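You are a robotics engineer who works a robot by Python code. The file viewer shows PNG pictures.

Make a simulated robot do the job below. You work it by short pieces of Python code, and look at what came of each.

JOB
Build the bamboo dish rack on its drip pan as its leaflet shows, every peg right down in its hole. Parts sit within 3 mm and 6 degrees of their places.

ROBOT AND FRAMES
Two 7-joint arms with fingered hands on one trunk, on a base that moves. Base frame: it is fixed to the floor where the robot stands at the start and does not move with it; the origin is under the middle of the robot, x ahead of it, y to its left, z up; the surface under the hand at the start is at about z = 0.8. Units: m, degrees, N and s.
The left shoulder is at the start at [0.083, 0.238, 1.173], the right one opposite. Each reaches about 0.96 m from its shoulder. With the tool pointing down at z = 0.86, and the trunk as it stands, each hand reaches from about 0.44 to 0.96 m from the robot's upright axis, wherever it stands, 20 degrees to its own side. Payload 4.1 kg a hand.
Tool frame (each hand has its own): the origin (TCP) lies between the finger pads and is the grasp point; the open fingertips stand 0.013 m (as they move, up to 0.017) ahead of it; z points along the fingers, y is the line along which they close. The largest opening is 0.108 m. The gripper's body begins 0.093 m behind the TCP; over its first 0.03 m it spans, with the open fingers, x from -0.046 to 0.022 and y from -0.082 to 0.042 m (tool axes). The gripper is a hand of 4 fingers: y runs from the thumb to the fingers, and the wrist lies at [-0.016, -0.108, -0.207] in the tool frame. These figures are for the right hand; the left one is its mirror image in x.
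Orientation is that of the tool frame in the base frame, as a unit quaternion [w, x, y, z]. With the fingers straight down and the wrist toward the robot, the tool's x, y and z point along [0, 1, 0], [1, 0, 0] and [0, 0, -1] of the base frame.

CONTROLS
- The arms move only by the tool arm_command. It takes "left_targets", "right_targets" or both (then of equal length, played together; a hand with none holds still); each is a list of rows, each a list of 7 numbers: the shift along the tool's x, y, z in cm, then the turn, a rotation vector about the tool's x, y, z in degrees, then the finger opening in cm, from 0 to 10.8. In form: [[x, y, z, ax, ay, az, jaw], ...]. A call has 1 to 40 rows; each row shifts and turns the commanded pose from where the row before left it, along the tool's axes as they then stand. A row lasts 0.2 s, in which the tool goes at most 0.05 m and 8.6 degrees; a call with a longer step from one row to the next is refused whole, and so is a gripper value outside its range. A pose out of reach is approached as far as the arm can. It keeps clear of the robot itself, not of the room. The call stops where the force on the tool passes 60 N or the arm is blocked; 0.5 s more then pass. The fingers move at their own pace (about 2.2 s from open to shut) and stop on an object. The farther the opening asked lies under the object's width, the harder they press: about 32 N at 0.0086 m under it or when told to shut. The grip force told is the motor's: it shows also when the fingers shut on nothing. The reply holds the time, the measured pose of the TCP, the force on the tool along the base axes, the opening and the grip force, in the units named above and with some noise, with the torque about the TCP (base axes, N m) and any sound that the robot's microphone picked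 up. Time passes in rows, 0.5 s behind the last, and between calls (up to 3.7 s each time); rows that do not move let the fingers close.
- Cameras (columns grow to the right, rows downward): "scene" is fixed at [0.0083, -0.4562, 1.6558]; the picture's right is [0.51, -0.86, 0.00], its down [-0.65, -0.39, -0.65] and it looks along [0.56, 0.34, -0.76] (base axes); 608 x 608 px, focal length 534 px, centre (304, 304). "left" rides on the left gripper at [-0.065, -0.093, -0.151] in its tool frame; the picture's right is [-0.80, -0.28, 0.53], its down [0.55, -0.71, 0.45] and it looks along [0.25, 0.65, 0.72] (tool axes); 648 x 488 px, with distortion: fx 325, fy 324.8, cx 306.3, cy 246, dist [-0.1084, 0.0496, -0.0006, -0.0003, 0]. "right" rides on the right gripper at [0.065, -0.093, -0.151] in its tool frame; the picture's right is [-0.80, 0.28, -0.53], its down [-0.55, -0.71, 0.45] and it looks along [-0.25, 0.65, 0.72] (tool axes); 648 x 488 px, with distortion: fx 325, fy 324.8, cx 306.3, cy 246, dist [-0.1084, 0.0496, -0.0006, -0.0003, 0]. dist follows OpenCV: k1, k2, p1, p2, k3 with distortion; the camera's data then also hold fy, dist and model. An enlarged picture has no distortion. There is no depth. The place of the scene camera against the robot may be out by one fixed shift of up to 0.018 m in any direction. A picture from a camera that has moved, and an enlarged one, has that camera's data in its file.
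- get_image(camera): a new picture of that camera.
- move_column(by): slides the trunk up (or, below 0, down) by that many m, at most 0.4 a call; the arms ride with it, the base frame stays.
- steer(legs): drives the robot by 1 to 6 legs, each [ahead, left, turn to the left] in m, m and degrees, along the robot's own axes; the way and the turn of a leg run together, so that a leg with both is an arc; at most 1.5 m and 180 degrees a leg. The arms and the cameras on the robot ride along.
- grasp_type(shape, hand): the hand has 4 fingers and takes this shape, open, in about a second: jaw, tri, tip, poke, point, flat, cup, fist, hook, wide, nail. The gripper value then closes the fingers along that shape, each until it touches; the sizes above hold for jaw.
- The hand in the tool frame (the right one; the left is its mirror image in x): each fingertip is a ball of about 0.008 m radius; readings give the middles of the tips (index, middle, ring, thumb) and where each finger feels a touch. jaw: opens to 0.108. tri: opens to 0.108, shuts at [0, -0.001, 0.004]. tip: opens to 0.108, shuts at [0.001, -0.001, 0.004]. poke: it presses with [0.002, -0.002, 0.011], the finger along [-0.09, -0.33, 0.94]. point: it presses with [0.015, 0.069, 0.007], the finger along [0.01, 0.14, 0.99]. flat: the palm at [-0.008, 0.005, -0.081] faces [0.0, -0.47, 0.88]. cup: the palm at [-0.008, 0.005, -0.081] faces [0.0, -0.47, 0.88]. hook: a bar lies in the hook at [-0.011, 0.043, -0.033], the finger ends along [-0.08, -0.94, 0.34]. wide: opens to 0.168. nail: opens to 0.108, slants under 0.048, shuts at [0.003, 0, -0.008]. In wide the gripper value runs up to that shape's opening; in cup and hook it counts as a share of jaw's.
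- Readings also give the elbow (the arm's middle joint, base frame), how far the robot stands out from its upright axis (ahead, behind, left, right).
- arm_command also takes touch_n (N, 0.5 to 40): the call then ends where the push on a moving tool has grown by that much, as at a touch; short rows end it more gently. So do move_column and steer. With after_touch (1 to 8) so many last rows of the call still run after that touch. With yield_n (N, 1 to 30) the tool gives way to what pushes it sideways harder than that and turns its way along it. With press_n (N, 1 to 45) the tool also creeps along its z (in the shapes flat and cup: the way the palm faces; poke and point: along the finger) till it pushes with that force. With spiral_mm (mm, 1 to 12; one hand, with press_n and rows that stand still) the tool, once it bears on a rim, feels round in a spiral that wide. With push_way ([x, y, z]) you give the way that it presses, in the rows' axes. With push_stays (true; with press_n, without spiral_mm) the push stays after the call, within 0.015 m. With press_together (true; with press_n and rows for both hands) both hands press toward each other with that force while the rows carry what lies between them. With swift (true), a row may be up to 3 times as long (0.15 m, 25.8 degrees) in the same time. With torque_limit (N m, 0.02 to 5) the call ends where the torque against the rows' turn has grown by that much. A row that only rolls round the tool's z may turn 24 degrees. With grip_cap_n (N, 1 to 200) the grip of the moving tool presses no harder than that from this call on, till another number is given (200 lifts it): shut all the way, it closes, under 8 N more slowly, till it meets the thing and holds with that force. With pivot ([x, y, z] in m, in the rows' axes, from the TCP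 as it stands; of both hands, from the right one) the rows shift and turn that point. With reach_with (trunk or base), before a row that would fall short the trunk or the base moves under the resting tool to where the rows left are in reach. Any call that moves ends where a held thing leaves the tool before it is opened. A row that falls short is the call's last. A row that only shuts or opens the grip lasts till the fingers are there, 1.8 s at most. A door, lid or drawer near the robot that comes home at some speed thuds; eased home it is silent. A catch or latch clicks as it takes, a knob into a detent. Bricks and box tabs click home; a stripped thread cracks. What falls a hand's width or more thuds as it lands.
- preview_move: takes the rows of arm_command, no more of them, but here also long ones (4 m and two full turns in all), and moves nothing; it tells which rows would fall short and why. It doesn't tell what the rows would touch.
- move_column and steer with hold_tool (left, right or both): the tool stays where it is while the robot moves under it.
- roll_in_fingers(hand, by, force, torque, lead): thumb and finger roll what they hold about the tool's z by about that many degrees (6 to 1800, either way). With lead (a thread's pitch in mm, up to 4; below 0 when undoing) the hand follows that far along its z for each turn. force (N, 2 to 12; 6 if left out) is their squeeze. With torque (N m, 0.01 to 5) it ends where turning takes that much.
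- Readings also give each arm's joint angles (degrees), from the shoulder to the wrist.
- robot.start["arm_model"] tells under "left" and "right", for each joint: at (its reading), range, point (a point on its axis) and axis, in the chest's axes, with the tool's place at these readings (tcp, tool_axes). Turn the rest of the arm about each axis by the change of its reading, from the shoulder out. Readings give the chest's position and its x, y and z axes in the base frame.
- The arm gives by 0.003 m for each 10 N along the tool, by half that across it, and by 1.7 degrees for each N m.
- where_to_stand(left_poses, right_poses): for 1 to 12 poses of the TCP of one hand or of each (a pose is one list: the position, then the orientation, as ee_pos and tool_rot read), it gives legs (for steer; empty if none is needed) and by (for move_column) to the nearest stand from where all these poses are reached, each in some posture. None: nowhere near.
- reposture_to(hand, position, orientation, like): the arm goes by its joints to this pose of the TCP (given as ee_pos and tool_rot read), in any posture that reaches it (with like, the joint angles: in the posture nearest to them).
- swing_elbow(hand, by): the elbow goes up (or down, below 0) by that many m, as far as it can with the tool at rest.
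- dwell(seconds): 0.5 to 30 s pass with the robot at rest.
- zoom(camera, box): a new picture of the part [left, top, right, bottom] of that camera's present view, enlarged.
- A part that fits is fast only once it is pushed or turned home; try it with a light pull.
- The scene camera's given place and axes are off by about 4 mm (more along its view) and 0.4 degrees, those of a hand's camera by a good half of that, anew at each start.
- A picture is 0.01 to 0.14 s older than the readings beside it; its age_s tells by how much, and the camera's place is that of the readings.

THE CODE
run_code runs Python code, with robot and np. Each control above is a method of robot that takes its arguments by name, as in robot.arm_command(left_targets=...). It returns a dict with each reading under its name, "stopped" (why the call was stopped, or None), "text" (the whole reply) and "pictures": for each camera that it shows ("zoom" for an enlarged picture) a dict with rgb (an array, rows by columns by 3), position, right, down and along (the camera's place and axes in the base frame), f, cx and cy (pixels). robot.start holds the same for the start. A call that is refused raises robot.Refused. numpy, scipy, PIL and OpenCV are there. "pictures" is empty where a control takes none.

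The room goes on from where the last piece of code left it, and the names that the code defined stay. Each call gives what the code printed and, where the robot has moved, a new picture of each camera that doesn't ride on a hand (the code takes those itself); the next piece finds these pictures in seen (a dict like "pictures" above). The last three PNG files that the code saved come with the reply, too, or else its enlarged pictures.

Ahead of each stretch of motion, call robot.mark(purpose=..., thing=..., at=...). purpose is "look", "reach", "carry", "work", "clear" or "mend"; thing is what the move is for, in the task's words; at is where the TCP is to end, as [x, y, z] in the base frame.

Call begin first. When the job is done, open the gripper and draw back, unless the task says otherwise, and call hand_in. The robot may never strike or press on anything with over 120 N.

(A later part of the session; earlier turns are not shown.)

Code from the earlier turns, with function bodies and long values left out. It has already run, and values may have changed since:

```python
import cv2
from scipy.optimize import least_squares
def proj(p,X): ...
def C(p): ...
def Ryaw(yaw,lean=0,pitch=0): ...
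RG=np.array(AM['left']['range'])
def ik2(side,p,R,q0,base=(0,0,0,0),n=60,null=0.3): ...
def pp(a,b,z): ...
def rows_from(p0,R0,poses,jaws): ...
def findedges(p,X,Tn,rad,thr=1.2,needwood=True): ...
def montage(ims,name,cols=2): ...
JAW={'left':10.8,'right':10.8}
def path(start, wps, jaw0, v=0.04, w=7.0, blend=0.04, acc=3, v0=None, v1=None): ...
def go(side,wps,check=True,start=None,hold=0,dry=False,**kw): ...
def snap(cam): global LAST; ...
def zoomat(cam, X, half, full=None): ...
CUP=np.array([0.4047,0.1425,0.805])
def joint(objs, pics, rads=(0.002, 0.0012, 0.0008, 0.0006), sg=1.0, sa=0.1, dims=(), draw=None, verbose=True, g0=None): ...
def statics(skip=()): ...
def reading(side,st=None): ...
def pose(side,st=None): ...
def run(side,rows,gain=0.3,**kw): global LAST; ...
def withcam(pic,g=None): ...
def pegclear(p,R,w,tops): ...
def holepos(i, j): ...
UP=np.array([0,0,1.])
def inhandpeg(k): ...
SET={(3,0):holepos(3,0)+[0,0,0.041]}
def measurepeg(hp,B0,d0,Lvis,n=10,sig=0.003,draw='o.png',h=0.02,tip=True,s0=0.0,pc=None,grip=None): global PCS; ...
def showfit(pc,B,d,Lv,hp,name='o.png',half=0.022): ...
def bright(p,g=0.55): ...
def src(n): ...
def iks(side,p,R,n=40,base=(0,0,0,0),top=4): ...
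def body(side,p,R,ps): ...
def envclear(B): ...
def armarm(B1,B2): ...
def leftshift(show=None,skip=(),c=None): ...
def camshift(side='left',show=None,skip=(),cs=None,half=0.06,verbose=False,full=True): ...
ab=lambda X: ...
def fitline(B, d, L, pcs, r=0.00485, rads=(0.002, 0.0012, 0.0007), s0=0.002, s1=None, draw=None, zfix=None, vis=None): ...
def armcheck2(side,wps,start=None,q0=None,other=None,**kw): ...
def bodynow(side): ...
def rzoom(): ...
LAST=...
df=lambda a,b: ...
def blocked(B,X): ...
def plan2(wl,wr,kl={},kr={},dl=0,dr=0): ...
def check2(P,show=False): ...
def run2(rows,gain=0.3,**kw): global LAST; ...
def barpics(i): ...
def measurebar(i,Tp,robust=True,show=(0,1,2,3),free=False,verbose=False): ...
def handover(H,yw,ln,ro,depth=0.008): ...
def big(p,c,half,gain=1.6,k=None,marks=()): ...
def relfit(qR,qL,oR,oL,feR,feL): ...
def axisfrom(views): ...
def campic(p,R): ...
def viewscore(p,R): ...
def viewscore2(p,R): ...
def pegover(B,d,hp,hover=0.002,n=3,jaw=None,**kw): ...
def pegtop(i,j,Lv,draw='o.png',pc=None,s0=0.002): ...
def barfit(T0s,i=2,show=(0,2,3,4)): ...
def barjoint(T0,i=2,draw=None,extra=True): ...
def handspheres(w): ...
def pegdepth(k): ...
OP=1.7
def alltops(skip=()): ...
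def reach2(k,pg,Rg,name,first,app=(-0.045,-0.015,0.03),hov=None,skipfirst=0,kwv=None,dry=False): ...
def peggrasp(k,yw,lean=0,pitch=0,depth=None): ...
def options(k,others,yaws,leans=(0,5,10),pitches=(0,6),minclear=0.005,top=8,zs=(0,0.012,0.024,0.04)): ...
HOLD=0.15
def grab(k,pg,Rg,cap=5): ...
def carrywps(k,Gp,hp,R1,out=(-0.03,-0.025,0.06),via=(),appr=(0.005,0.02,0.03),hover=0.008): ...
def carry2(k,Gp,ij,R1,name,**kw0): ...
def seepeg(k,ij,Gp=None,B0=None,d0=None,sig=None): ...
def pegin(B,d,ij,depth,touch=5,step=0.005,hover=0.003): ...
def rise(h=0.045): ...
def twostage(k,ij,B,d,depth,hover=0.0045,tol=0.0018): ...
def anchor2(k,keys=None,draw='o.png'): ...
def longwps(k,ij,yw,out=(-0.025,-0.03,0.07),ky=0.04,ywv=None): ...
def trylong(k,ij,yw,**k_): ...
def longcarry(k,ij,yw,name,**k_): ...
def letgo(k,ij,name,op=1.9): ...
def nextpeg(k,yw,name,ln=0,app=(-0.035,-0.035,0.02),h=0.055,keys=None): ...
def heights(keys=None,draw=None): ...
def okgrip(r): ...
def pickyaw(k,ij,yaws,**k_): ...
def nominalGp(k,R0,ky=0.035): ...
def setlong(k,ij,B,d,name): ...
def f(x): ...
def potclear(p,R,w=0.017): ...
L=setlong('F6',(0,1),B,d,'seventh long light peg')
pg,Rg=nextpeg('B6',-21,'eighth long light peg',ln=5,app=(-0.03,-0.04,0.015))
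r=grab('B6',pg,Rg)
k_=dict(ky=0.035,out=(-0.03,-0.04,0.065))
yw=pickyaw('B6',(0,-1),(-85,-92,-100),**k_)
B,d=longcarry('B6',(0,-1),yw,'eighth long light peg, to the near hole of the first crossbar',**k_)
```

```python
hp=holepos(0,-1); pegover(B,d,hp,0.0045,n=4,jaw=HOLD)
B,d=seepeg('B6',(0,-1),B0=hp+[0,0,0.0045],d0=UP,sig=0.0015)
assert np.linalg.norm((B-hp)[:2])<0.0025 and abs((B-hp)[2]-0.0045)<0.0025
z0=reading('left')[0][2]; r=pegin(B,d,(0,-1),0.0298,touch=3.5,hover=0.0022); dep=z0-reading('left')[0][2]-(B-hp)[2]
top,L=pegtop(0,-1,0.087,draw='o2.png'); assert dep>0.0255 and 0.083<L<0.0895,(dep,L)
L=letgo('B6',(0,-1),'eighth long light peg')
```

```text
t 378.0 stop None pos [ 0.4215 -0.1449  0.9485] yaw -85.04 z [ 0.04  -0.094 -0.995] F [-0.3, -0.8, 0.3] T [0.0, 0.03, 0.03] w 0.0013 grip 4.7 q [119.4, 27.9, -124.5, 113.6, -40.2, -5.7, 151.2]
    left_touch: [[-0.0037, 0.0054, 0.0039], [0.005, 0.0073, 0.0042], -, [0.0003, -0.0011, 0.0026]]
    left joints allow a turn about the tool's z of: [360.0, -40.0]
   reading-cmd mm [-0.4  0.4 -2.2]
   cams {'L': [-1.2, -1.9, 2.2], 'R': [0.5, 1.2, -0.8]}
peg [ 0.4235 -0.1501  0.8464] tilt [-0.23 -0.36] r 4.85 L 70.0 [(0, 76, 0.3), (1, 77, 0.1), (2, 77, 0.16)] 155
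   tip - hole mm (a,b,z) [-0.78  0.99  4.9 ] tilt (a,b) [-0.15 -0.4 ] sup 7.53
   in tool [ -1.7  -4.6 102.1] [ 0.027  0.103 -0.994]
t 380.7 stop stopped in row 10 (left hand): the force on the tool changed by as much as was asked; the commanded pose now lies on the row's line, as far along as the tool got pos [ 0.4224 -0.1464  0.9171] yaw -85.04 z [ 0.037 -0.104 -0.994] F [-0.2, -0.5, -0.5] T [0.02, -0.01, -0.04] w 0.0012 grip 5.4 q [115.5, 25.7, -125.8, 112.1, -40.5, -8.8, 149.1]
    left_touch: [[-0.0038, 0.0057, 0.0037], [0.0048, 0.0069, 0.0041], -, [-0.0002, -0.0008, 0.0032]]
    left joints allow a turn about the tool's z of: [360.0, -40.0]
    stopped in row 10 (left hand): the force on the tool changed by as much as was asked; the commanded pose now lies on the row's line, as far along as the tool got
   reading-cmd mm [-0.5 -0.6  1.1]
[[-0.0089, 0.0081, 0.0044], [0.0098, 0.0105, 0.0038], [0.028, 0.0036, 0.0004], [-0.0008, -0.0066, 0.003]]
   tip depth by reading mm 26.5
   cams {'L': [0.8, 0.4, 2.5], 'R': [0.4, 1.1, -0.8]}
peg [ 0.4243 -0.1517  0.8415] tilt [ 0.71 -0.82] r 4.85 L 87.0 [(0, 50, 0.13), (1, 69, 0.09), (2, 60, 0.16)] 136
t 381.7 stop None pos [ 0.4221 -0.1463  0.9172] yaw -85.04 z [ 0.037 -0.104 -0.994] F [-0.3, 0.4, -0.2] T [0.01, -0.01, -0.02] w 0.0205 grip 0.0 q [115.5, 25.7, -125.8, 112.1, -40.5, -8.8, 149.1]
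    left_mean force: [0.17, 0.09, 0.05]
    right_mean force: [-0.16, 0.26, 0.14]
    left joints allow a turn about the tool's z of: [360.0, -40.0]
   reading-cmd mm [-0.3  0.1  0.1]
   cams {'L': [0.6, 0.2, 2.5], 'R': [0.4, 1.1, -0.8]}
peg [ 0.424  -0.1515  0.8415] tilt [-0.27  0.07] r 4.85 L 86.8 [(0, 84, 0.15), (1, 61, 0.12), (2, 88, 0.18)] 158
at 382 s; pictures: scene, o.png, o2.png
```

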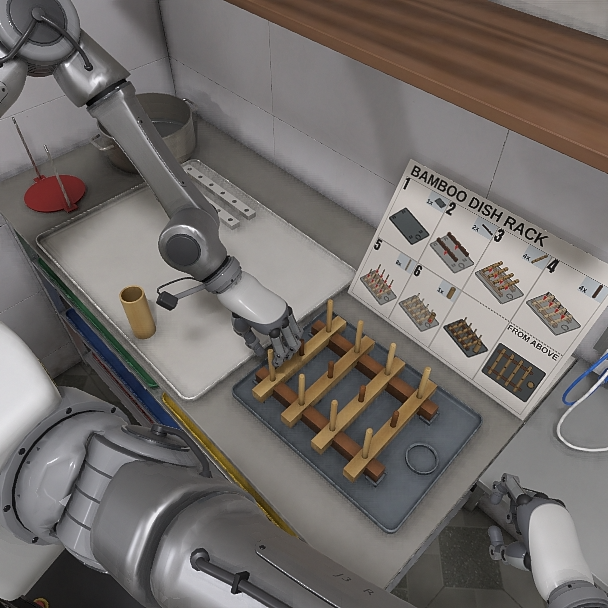

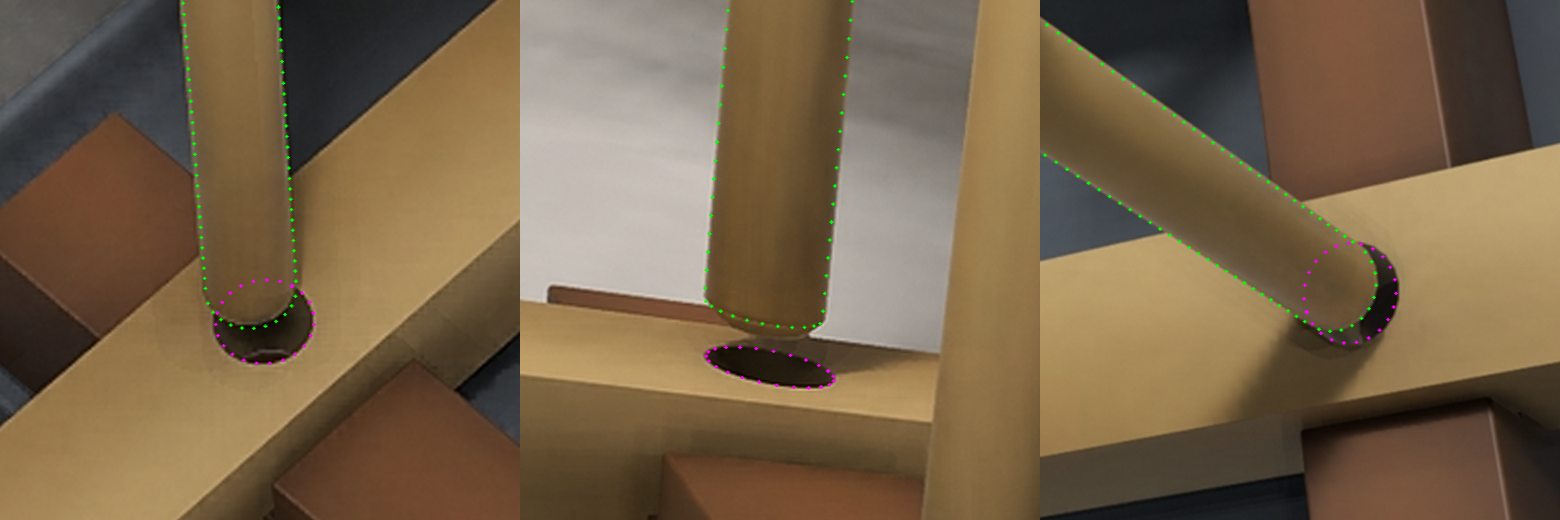

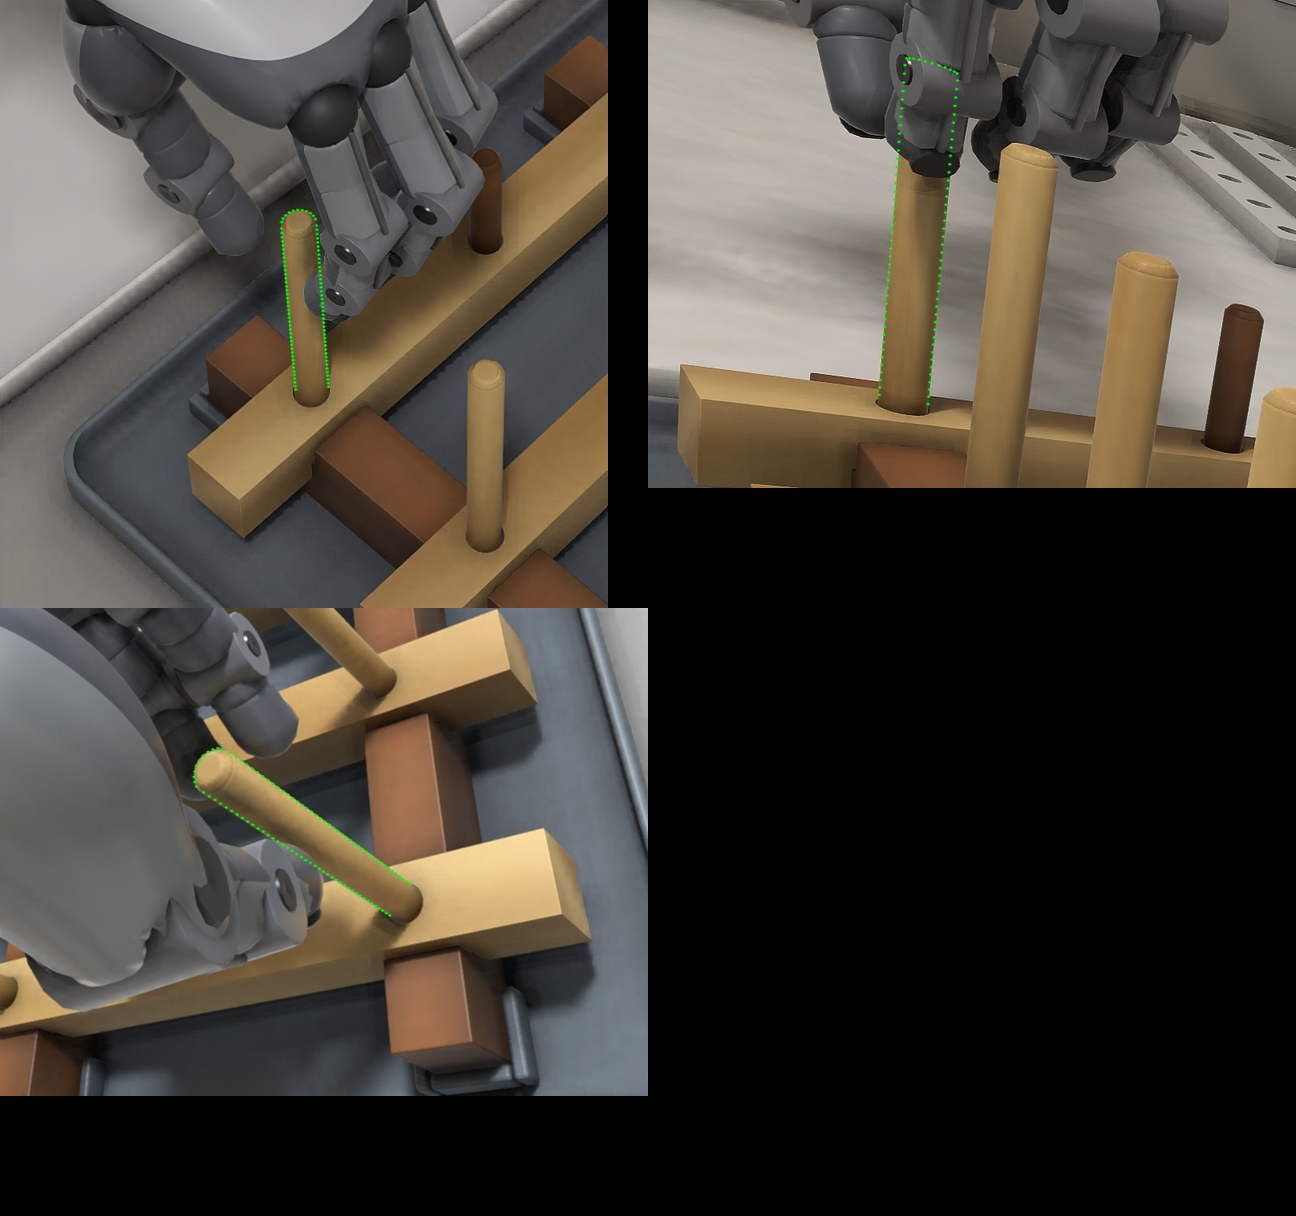

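```python
import inspect
ps_=snap('scene'); pl_=snap('left'); pr_=snap('right')
from PIL import Image
Image.fromarray(np.asarray(ps_['rgb']).astype(np.uint8)).resize((1216,1216),Image.LANCZOS).save('s.png')
Image.fromarray(np.asarray(pl_['rgb']).astype(np.uint8)).save('l.png')
Image.fromarray(np.asarray(pr_['rgb']).astype(np.uint8)).save('r.png')
```

```text
at 382 s; pictures: s.png, l.png, r.png
```

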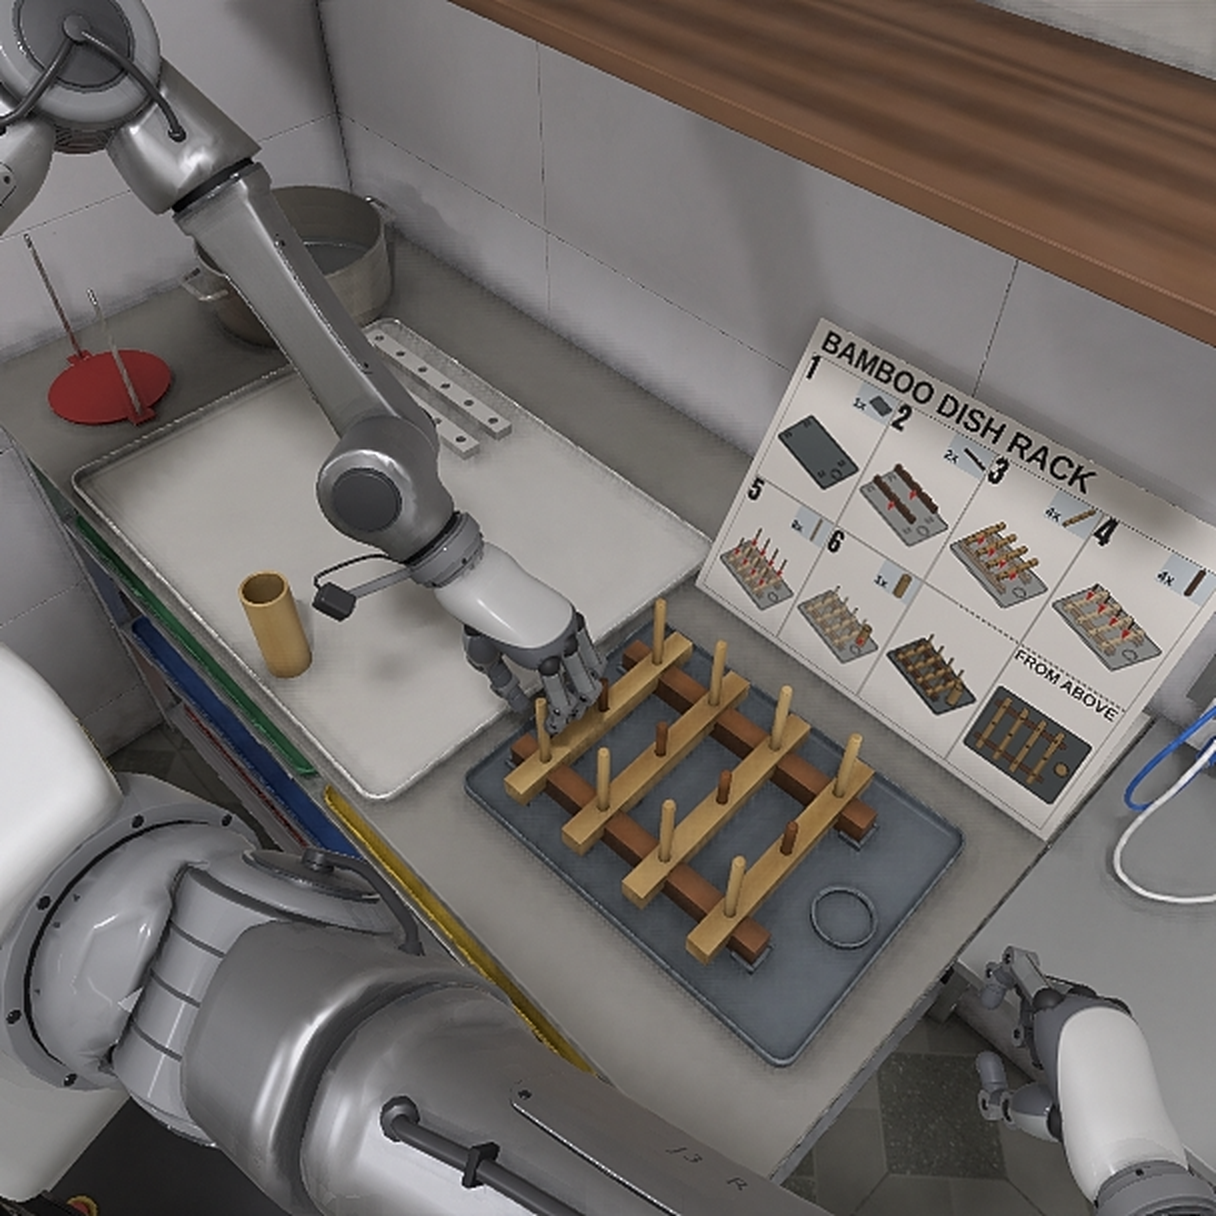

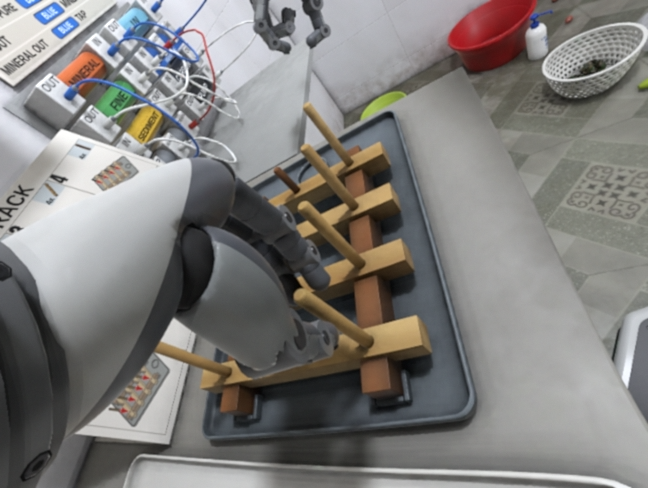

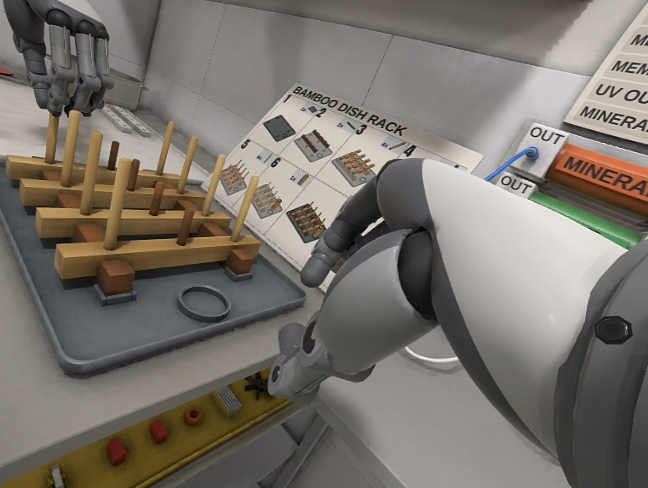

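```python
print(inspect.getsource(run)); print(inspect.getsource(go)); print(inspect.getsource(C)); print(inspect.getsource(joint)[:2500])
zc=zoomat('scene',np.array([0.4047,0.1425,0.86]),0.075); zr=zoomat('scene',pp(0,-0.17,0.81),0.05); zr2=zoomat('right',pp(0,-0.17,0.81),0.05,pr_)
zl=robot.zoom(camera='scene',box=[385,255,560,430])['pictures']['zoom']
montage([zc,zr,zr2,zl],'m.png')
print(CUP, SET)
```

```text
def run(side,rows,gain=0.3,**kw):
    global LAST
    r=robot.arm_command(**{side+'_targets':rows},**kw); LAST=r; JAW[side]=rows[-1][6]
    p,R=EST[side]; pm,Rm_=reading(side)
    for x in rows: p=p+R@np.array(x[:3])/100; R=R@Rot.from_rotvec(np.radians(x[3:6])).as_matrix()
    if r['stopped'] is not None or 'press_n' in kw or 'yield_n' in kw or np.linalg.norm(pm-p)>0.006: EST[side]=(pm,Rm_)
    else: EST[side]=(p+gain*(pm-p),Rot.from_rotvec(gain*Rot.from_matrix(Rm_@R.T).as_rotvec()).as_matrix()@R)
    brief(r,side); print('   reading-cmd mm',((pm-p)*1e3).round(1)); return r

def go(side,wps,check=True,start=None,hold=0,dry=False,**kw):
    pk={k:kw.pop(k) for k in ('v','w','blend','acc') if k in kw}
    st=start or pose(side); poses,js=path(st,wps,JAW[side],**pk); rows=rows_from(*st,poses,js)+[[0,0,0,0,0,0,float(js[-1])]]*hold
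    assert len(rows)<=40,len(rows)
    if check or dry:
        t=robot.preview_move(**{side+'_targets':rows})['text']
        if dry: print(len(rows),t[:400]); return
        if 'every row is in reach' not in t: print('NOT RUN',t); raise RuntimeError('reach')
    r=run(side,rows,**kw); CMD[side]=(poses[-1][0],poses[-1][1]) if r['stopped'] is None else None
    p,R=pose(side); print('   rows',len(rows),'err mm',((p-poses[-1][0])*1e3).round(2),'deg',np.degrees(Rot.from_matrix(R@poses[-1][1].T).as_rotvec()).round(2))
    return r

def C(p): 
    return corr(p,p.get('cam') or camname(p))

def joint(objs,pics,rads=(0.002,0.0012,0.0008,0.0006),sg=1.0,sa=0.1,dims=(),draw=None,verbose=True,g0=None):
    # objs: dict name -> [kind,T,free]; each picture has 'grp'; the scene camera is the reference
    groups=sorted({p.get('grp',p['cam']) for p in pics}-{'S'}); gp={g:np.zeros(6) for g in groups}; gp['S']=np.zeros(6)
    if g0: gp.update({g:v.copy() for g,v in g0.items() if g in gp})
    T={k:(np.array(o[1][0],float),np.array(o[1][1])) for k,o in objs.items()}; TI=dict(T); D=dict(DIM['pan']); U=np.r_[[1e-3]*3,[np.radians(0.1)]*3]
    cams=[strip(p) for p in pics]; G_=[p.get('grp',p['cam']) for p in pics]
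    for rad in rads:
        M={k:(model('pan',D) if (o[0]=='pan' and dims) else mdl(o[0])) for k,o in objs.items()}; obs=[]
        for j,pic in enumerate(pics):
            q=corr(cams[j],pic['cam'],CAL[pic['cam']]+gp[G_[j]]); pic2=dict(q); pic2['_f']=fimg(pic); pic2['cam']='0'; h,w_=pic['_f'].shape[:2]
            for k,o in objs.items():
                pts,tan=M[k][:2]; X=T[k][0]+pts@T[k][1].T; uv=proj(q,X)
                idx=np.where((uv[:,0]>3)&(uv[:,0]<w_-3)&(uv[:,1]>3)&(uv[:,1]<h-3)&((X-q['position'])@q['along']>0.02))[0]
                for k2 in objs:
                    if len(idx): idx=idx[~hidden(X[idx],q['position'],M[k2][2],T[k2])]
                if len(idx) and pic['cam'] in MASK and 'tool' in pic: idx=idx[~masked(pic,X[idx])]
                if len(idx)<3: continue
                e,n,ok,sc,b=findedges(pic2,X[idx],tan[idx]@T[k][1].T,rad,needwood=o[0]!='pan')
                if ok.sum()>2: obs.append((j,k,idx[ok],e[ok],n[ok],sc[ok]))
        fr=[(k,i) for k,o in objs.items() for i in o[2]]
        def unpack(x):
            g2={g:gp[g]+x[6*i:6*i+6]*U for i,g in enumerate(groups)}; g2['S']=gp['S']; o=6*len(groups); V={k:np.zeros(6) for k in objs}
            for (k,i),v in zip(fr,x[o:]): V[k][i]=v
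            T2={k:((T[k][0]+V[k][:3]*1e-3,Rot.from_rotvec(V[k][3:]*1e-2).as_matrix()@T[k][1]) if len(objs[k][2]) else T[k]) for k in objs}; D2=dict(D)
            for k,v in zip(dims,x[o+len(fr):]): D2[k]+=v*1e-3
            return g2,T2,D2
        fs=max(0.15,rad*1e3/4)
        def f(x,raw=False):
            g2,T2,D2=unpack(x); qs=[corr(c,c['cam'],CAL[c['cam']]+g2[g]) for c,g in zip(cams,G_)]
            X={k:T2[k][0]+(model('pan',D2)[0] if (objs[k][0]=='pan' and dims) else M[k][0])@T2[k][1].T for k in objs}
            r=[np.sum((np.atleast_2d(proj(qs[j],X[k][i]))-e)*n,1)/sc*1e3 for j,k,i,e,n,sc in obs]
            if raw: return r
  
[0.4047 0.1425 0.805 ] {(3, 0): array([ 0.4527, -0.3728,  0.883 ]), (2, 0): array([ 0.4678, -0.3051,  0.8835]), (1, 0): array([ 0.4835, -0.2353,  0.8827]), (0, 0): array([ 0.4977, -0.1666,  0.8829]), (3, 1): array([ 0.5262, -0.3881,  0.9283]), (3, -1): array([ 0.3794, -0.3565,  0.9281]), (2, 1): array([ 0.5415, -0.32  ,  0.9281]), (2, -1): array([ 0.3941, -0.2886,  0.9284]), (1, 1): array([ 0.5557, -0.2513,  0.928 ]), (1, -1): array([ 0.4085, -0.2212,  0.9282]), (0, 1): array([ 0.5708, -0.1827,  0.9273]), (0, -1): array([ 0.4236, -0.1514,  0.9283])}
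at 382 s; pictures: m.png
```

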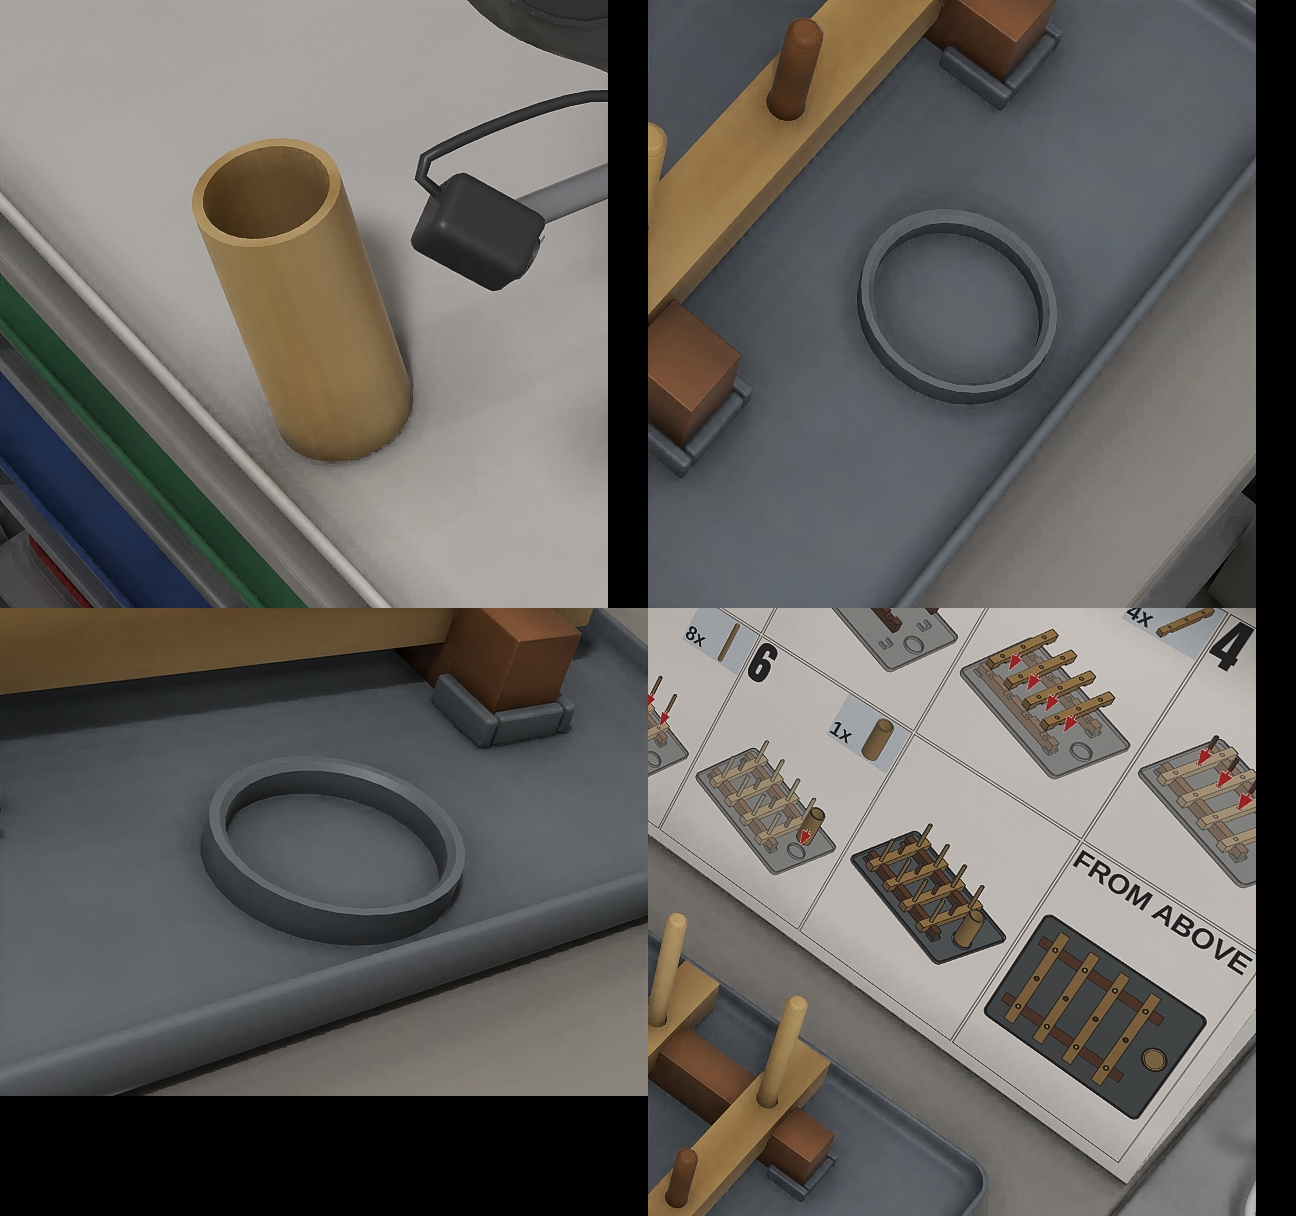

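```python
def circ(c,d,r,angs):
    u=np.cross(d,[0,1,0]); u/=np.linalg.norm(u); v=np.cross(d,u)
    return c+r*(np.outer(np.cos(angs),u)+np.outer(np.sin(angs),v)), -np.outer(np.sin(angs),u)+np.outer(np.cos(angs),v)
def cuppts(B,d,L,ro,ri,cam,bottom=True):
    v=cam-(B+d*L/2); vp=v-d*(v@d); D_=np.linalg.norm(vp); vp/=D_; n=np.cross(d,vp); s_=ro/D_; c_=np.sqrt(1-s_**2)
    ss=np.arange(0.004,L-0.003,0.003); X=[B+d*s+ro*(sg*c_*n+s_*vp) for sg in (-1,1) for s in ss]; T=[d]*len(X)
    A=np.radians(np.arange(0,360,10.)); 
    for r_ in (ro,ri):
        x,t=circ(B+d*L,d,r_,A); X+=list(x); T+=list(t)
    if bottom:
        for a in np.radians(np.linspace(-70,70,15)): X.append(B+ro*(np.cos(a)*vp+np.sin(a)*n)); T.append(-np.sin(a)*vp+np.cos(a)*n)
    return np.array(X),np.array(T)
def genfit(fun,x0,sig,pics,rads=(0.002,0.0012,0.0007),draw=None,wood=True,mask=None):
    x=np.array(x0,float); x0=x.copy(); sig=np.array(sig,float)
    for rad in rads:
        obs=[]
        for j,q in enumerate(pics):
            X,T=fun(x,q['position']); idx=np.arange(len(X))
            if mask: idx=idx[mask(j,X,x)]
            e,n,ok,sc,b=findedges(q,X[idx],T[idx],rad,thr=1.0,needwood=wood); obs.append((j,idx[ok],e[ok],n[ok],sc[ok]))
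        fs=max(0.12,rad*1e3/4)
        def f(y,raw=False):
            xx=x+y*sig; out=[np.sum((np.atleast_2d(proj(pics[j],fun(xx,pics[j]['position'])[0][i]))-e)*n,1)/sc*1e3 for j,i,e,n,sc in obs if len(i)]
            if raw: return out
            o=np.concatenate(out); return np.r_[np.sign(o)*fs*np.sqrt(np.log1p((o/fs)**2))/0.25,(xx-x0)/sig]
        s=least_squares(f,np.zeros(len(x)),max_nfev=20); raw=f(s.x,True); x=x+s.x*sig
    print(x.round(4),[(len(r_),round(float(np.median(np.abs(r_))),2)) for r_ in raw])
    if draw:
        ims=[np.ascontiguousarray(np.asarray(q['rgb']).astype(np.uint8)).copy() for q in pics]
        for j,(im,q) in enumerate(zip(ims,pics)):
            X=fun(x,q['position'])[0]
            if mask: X=X[mask(j,X,x)]
            for a in proj(q,X): cv2.circle(im,(int(round(a[0]*16)),int(round(a[1]*16))),14,(0,255,0),-1,cv2.LINE_AA,4)
        montage(ims,draw)
    return x
NS=34
def cupfun(x,cam):
    # x: bx,by,bz,tx,ty,L,ro,ri
    d=np.array([x[3],x[4],1.]); d/=np.linalg.norm(d); B=x[:3]; L,ro,ri=x[5:8]
    v=cam-(B+d*L/2); vp=v-d*(v@d); D_=np.linalg.norm(vp); vp/=D_; n=np.cross(d,vp); s_=ro/D_; c_=np.sqrt(1-s_**2)
    ss=np.linspace(0.004,L-0.003,NS); X=[B+d*s+ro*(sg*c_*n+s_*vp) for sg in (-1,1) for s in ss]; T=[d]*len(X)
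    A=np.radians(np.arange(0,360,10.))
    for r_ in (ro,ri):
        xx,t=circ(B+d*L,d,r_,A); X+=list(xx); T+=list(t)
    for a in np.radians(np.linspace(-70,70,15)): X.append(B+ro*(np.cos(a)*vp+np.sin(a)*n)); T.append(-np.sin(a)*vp+np.cos(a)*n)
    return np.array(X),np.array(T)
zcc=withcam(zc)
xc=genfit(cupfun,[0.4047,0.1425,0.8046,0,0,0.11,0.0225,0.019],[0.005,0.005,1e-5,1e-5,1e-5,0.005,0.003,0.003],[zcc],rads=(0.003,0.002,0.0012,0.0007),draw='c.png')
Tj,gp,_=joint(statics(),[zoomat('right',pp(-0.06,-0.1,0.83),0.07,pr_),zoomat('right',pp(0.07,-0.1,0.83),0.07,pr_),zoomat('right',pp(0,0.0,0.83),0.13,pr_),zr2],rads=(0.002,0.0012,0.0007),verbose=False,sg=1.2,sa=0.12)
print(gp['R'])
def ringfun(x,cam):
    c=x[:3]; ro,ri=x[3:5]; A=np.radians(np.arange(0,360,6.)); X=[];T=[]
    for r_ in (ro,ri):
        xx,t=circ(c,np.array([0,0,1.]),r_,A); X+=list(xx); T+=list(t)
    return np.array(X),np.array(T)
c0=pp(0,-0.17,0.814)
xr=genfit(ringfun,[*c0,0.0269,0.0235],[0.003,0.003,0.002,0.002,0.002],[withcam(zr),withcam(zr2,gp['R'])],rads=(0.0015,0.001,0.0006),draw='g.png',wood=False)
print(ab(xr[:3]))
```

```text
[ 0.406   0.1437  0.8046 -0.      0.      0.109   0.0225  0.0191] [(155, 0.06)]
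[ 0.      0.0011 -0.0006  0.0012 -0.0006 -0.0006]
[ 0.4387 -0.4359  0.8136  0.0269  0.0231] [(111, 0.07), (99, 0.05)]
[   0.5 -169.7  813.6]
at 382 s; pictures: c.png, g.png
```

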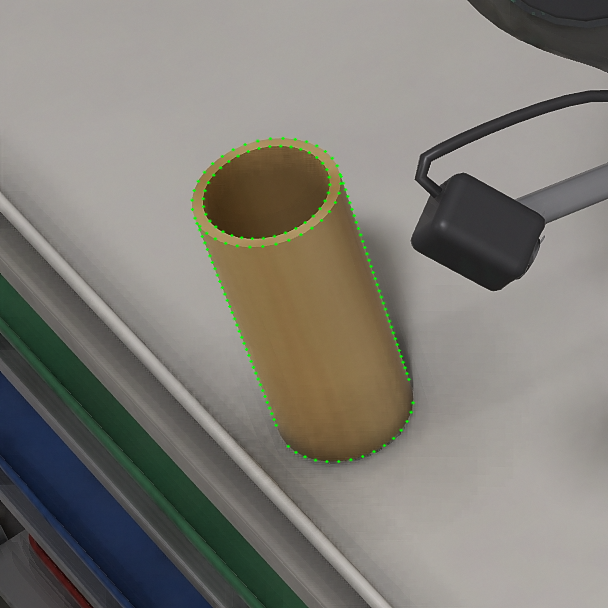

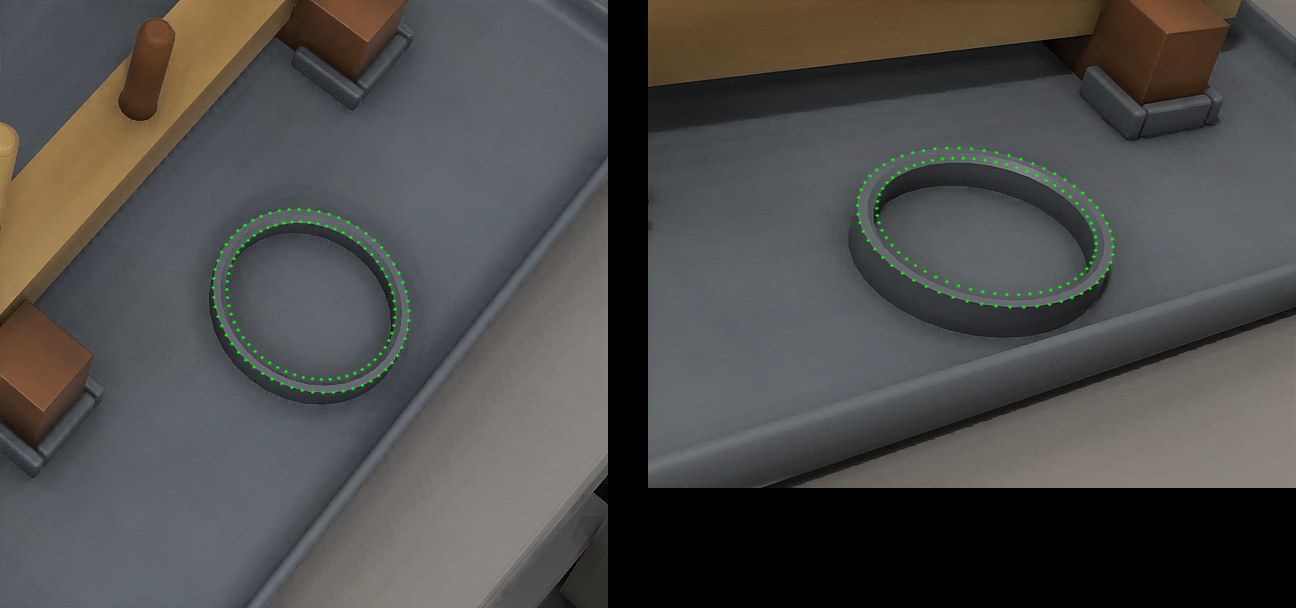

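```python
CUP=np.array([xc[0],xc[1],0.8046]); RING=np.array([xr[0],xr[1],0.806])
q0=np.array(LAST['left_joint angles'],float)
print(RG)
p0,R0=pose('left')
def prev(side,wps,start=None,**kw):
    st=start or pose(side); 
    poses,js=path(st,wps,JAW[side],**kw); rows=rows_from(*st,poses,js)
    if len(rows)>40:
        k=int(np.ceil(len(rows)/40)); idx=list(range(len(poses)-1,-1,-k))[::-1]; rows=rows_from(*st,[poses[i] for i in idx],[js[i] for i in idx])
    return robot.preview_move(**{side+'_targets':rows})['text']
for yaw in (-60,-75,-90,-105,-120,-135):
  for pitch in (0,-15,15):
    R=Ryaw(yaw,0,pitch); pg=np.r_[CUP[:2],0.895]
    wps=[(p0+[0,0,0.055],R0,1.9),(pg+[0,0,0.06],R,7),(pg,R,7)]
    poses,_=path((p0,R0),wps,1.9); q=q0.copy(); mm=99; st=0
    for p,Rr in poses:
        q1,e,mg,ps=ik2('left',p,Rr,q,null=0.03,n=20); st=max(st,np.abs(q1-q).max()); q=q1; mm=min(mm,mg if e<0.002 else -1)
    print(yaw,pitch,round(mm),round(st),q.round(),np.round(ps[3],2),prev('left',wps)[:150].replace('\n',' '))
```

```text
[[ -66.  170.]
 [ -23.  147.]
 [-147.  147.]
 [   2.  144.]
 [-164.  164.]
 [-115.  115.]
 [-172.  172.]]
-60 0 -1 11 [ 103.   72. -141.  144.   -1.  -24.   87.] [0.33 0.51 1.31] left hand would fall short: row 10 (row 10: joint 3, 4 at its end (1 is at the shoulder); short by 0.029 m and 3.0 degrees; another posture of the arm
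-60 -15 2 8 [  85.   81. -128.  138.  -39.  -17.  110.] [0.28 0.56 1.25] every row is in reach left fingertips at the last pose, as now bent (base frame): [[0.406, 0.125, 0.894], [0.423, 0.133, 0.894], [0.438, 0.143, 0.898]
-60 15 -1 27 [ 115.   59. -144.  144.   28.  -26.   75.] [0.37 0.43 1.37] left hand would fall short: row 9, 10, 11, 13 (row 9: joint 3, 7 at its end (1 is at the shoulder); short by 0.01 m and 1.0 degrees; another posture o
-75 0 9 10 [ 107.   69. -135.  128.  -72.    6.  153.] [0.34 0.49 1.33] every row is in reach left fingertips at the last pose, as now bent (base frame): [[0.401, 0.125, 0.89], [0.419, 0.129, 0.89], [0.437, 0.134, 0.894], 
-75 -15 11 12 [  72.   83. -106.  130.  -48.    7.  113.] [0.27 0.57 1.22] every row is in reach left fingertips at the last pose, as now bent (base frame): [[0.401, 0.125, 0.894], [0.419, 0.129, 0.894], [0.437, 0.135, 0.898]
-75 15 1 9 [ 121.   51. -146.  125.  -69.    8.  166.] [0.38 0.38 1.4 ] every row is in reach left fingertips at the last pose, as now bent (base frame): [[0.4, 0.127, 0.885], [0.419, 0.131, 0.885], [0.437, 0.135, 0.889], 
-90 0 17 7 [  90.   73. -115.  124.  -60.   23.  127.] [0.33 0.52 1.27] every row is in reach left fingertips at the last pose, as now bent (base frame): [[0.396, 0.127, 0.89], [0.415, 0.126, 0.89], [0.433, 0.126, 0.893], 
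-90 -15 16 10 [ 67.  80. -98. 124. -39.  23.  96.] [0.28 0.57 1.2 ] every row is in reach left fingertips at the last pose, as now bent (base frame): [[0.396, 0.127, 0.894], [0.415, 0.126, 0.894], [0.433, 0.127, 0.898]
-90 15 15 7 [ 107.   61. -126.  123.  -73.   27.  151.] [0.38 0.45 1.33] every row is in reach left fingertips at the last pose, as now bent (base frame): [[0.396, 0.129, 0.885], [0.415, 0.128, 0.885], [0.433, 0.127, 0.889]
-105 0 21 7 [  86.   72. -108.  120.  -53.   35.  109.] [0.34 0.52 1.25] every row is in reach left fingertips at the last pose, as now bent (base frame): [[0.392, 0.13, 0.889], [0.41, 0.124, 0.889], [0.427, 0.12, 0.893], [
-105 -15 21 9 [ 68.  76. -95. 118. -37.  38.  87.] [0.3  0.56 1.19] every row is in reach left fingertips at the last pose, as now bent (base frame): [[0.392, 0.13, 0.894], [0.41, 0.124, 0.894], [0.427, 0.12, 0.898], [
-105 15 21 7 [  99.   63. -116.  121.  -69.   37.  133.] [0.38 0.46 1.3 ] every row is in reach left fingertips at the last pose, as now bent (base frame): [[0.392, 0.132, 0.885], [0.41, 0.126, 0.885], [0.428, 0.12, 0.889], 
-120 0 22 8 [  84.   68. -104.  116.  -50.   46.   96.] [0.35 0.51 1.24] every row is in reach left fingertips at the last pose, as now bent (base frame): [[0.389, 0.134, 0.889], [0.405, 0.123, 0.889], [0.42, 0.115, 0.893],
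-120 -15 22 9 [ 69.  70. -93. 111. -38.  52.  80.] [0.33 0.54 1.18] every row is in reach left fingertips at the last pose, as now bent (base frame): [[0.388, 0.133, 0.894], [0.404, 0.123, 0.894], [0.421, 0.115, 0.898]
-120 15 22 7 [  96.   62. -111.  119.  -66.   44.  117.] [0.38 0.46 1.28] every row is in reach left fingertips at the last pose, as now bent (base frame): [[0.39, 0.135, 0.885], [0.406, 0.125, 0.885], [0.421, 0.115, 0.889],
-135 0 22 10 [  83.   64. -101.  112.  -50.   56.   85.] [0.37 0.49 1.22] every row is in reach left fingertips at the last pose, as now bent (base frame): [[0.386, 0.139, 0.889], [0.399, 0.124, 0.889], [0.412, 0.112, 0.893]
-135 -15 22 11 [ 71.  65. -93. 105. -39.  65.  74.] [0.36 0.51 1.17] every row is in reach left fingertips at the last pose, as now bent (base frame): [[0.386, 0.138, 0.894], [0.399, 0.124, 0.894], [0.412, 0.112, 0.898]
-135 15 22 8 [  94.   60. -108.  118.  -64.   51.  103.] [0.39 0.46 1.27] every row is in reach left fingertips at the last pose, as now bent (base frame): [[0.388, 0.14, 0.885], [0.401, 0.126, 0.885], [0.413, 0.112, 0.889],
at 382 s; pictures: scene
```

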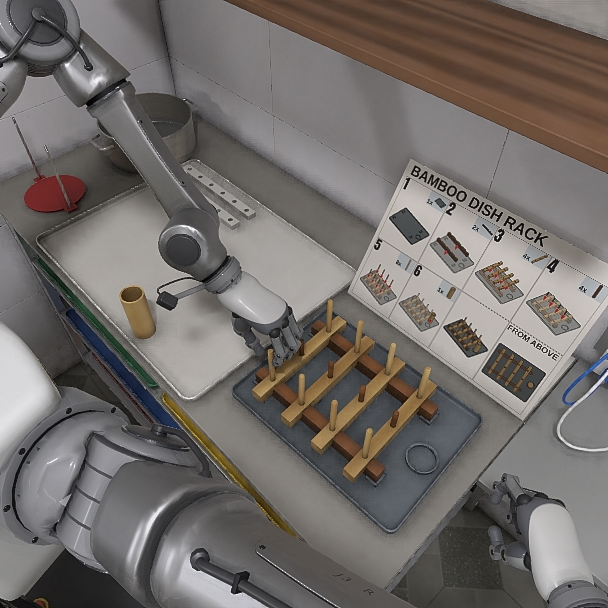

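```python
BR=bodynow('right')
CUP0=CUP.copy()
for y1,y2,pitch in ((-95,-85,0),(-95,-95,0),(-95,-75,0),(-95,-85,-10),(-95,-85,10),(-95,-65,0)):
    R1=Ryaw(y1,0,pitch); R2=Ryaw(y2,0,pitch); pg=np.r_[CUP[:2],0.895]; pr=np.r_[RING[:2],0.896]
    wps=[(p0+[0,0,0.06],R0,1.9),(pg+[0,0,0.07],R1,7),(pg,R1,7),(pg+[0,0,0.06],R1,7),(np.array([0.46,-0.08,1.04]),R1,7),(np.array([0.46,-0.3,1.04]),R2,7),(pr+[0,0,0.14],R2,7),(pr,R2,7)]
    print(y1,y2,pitch); armcheck2('left',wps,other=BR); print('   ',prev('left',wps)[:300].replace('\n',' '))
```

```text
-95 -85 0
left 32 rows; margin 7 max step 9 end q [ 116.  -16. -122.   53.   -7.   22.  140.] {'shelf': 0.082, 'wall': 0.302, 'cup': 0.015, 'pegs': 9, 'low': 0.026, 'leaf': 0.177, 'other': 0.154}
    every row is in reach left fingertips at the last pose, as now bent (base frame): [[0.431, -0.453, 0.89], [0.45, -0.453, 0.89], [0.468, -0.451, 0.894], [0.438, -0.417, 0.891]]
-95 -95 0
left 32 rows; margin 6 max step 10 end q [ 108.  -17. -114.   44.  -19.   32.  133.] {'shelf': 0.067, 'wall': 0.291, 'cup': 0.015, 'pegs': 9, 'low': 0.026, 'leaf': 0.18, 'other': 0.153}
    every row is in reach left fingertips at the last pose, as now bent (base frame): [[0.428, -0.452, 0.89], [0.447, -0.454, 0.89], [0.465, -0.456, 0.894], [0.441, -0.418, 0.891]]
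-95 -75 0
left 32 rows; margin 5 max step 8 end q [ 125.  -18. -129.   60.    9.   13.  143.] {'shelf': 0.097, 'wall': 0.302, 'cup': 0.015, 'pegs': 9, 'low': 0.026, 'leaf': 0.174, 'other': 0.155}
    left hand would fall short: row 26, 27, 28 (row 26: the arm would meet the robot's body; short by 0.04 m and 0.0 degrees; another posture of the arm reaches the last pose; with reach_with the robot looks for a place from which the rows are in reach) left fingertips at the last pose, as now bent (bas
-95 -85 -10
left 32 rows; margin 12 max step 8 end q [ 111.  -11. -117.   65.    1.    6.  124.] {'shelf': 0.104, 'wall': 0.308, 'cup': 0.019, 'pegs': 9, 'low': 0.03, 'leaf': 0.181, 'other': 0.163}
    every row is in reach left fingertips at the last pose, as now bent (base frame): [[0.431, -0.454, 0.893], [0.45, -0.453, 0.893], [0.468, -0.451, 0.897], [0.438, -0.418, 0.888]]
-95 -85 10
left 32 rows; margin -1 max step 12 end q [ 112.  -23. -117.   32.  -25.   44.  152.] {'shelf': 0.062, 'wall': 0.294, 'cup': 0.011, 'pegs': 9, 'low': 0.021, 'leaf': 0.172, 'other': 0.144}
    left hand would fall short: row 27, 28 (row 27: the arm would meet the robot's body; short by 0.013 m and 0.0 degrees; no clear posture reaches the last pose from here; it does with the base 0.0 m ahead and -0.1 to the left; it does with the tool turned by [-10.0, -11.0, -2.0] degrees about the base
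-95 -65 0
left 32 rows; margin 2 max step 11 end q [ 133.  -21. -133.   66.   28.    7.  142.] {'shelf': 0.112, 'wall': 0.299, 'cup': 0.015, 'pegs': 9, 'low': 0.026, 'leaf': 0.172, 'other': 0.157}
    left hand would fall short: row 24, 25, 26, 27, 28, 29, 30, 31, 32 (row 24: the arm would meet the robot's body; short by 0.02 m and 2.0 degrees; another posture of the arm reaches the last pose; with reach_with the robot looks for a place from which the rows are in reach) left fingertips at the las
at 382 s; pictures: scene
```

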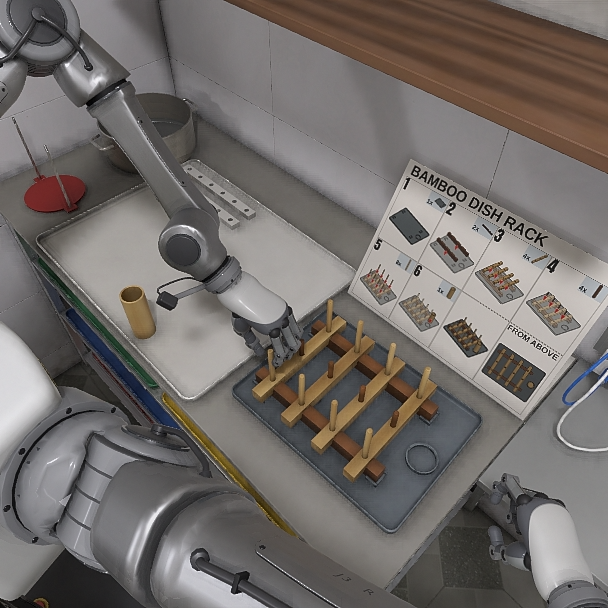

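```python
RC=Ryaw(-93,0,-2); pg=np.r_[CUP[:2],0.890]; pr=np.r_[RING[:2],0.8915]
p0,R0=pose('left')
wps=[(p0+[0,0,0.058],R0,1.9),(pg+[0,-0.03,0.082],RC,6.6),(pg+[0,0,0.05],RC,7.0)]
full=wps+[(pg,RC,7),(pg+[0,0,0.07],RC,7),(np.array([0.46,-0.07,1.035]),RC,7),(np.array([0.46,-0.3,1.035]),RC,7),(pr+[0,0,0.135],RC,7),(pr,RC,7)]
armcheck2('left',full,other=BR); t=prev('left',full); print(t[:200])
poses,js=path((p0,R0),wps,1.9,blend=[0.02,0.03])
for (p,R),j in zip(poses,js): print(p.round(4),round(j,1),round(pegclear(p,R,j/100,list(SET.values()))*1e3,1))
assert 'every row is in reach' in t
robot.mark(purpose='reach',thing='cup',at=[float(v) for v in pg])
r=go('left',wps,blend=[0.02,0.03])
l_=snap('left'); zl=zoomat('left',CUP+[0,0,0.06],0.08,l_); zc=zoomat('scene',CUP+[0,0,0.08],0.09)
montage([l_,zl,zc],'m.png')
```

```text
left 32 rows; margin 8 max step 9 end q [ 109.  -15. -115.   48.  -15.   27.  133.] {'shelf': 0.078, 'wall': 0.296, 'cup': 0.01, 'pegs': 9, 'low': 0.022, 'leaf': 0.178, 'other': 0.153}
every row is in reach
left fingertips at the last pose, as now bent (base frame): [[0.429, -0.452, 0.887], [0.448, -0.454, 0.887], [0.466, -0.455, 0.891], [0.441, -0.418, 0.886]]
[ 0.4224 -0.1464  0.9236] 1.9 2.0
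[ 0.4224 -0.1464  0.9432] 1.9 8.2
[ 0.4219 -0.1378  0.9727] 2.0 33.9
[ 0.4194 -0.099   0.9745] 2.8 43.2
[ 0.4169 -0.06    0.9741] 3.5 67.1
[ 0.4145 -0.0209  0.9736] 4.2 96.9
[0.412  0.0181 0.9731] 4.9 127.5
[0.4095 0.0572 0.9727] 5.6 159.9
[0.4071 0.0962 0.9715] 6.3 193.0
[0.406  0.1258 0.9589] 6.8 216.4
[0.406  0.1393 0.9448] 6.9 226.5
[0.406  0.1437 0.94  ] 7.0 230.0
t 384.8 stop None pos [0.4058 0.145  0.937 ] yaw -93.10 z [-0.001 -0.036 -0.999] F [0.3, -0.8, 1.0] T [-0.01, 0.05, 0.0] w 0.0678 grip 0.2 q [98.2, 76.4, -120.6, 126.4, -46.4, 24.6, 112.9]
    left joints allow a turn about the tool's z of: [250.0, -20.0]
   reading-cmd mm [-0.2  1.3 -3. ]
   rows 12 err mm [-0.05  0.38 -0.9 ] deg [-0.02 -0.02 -0.03]
at 385 s; pictures: scene, m.png
```

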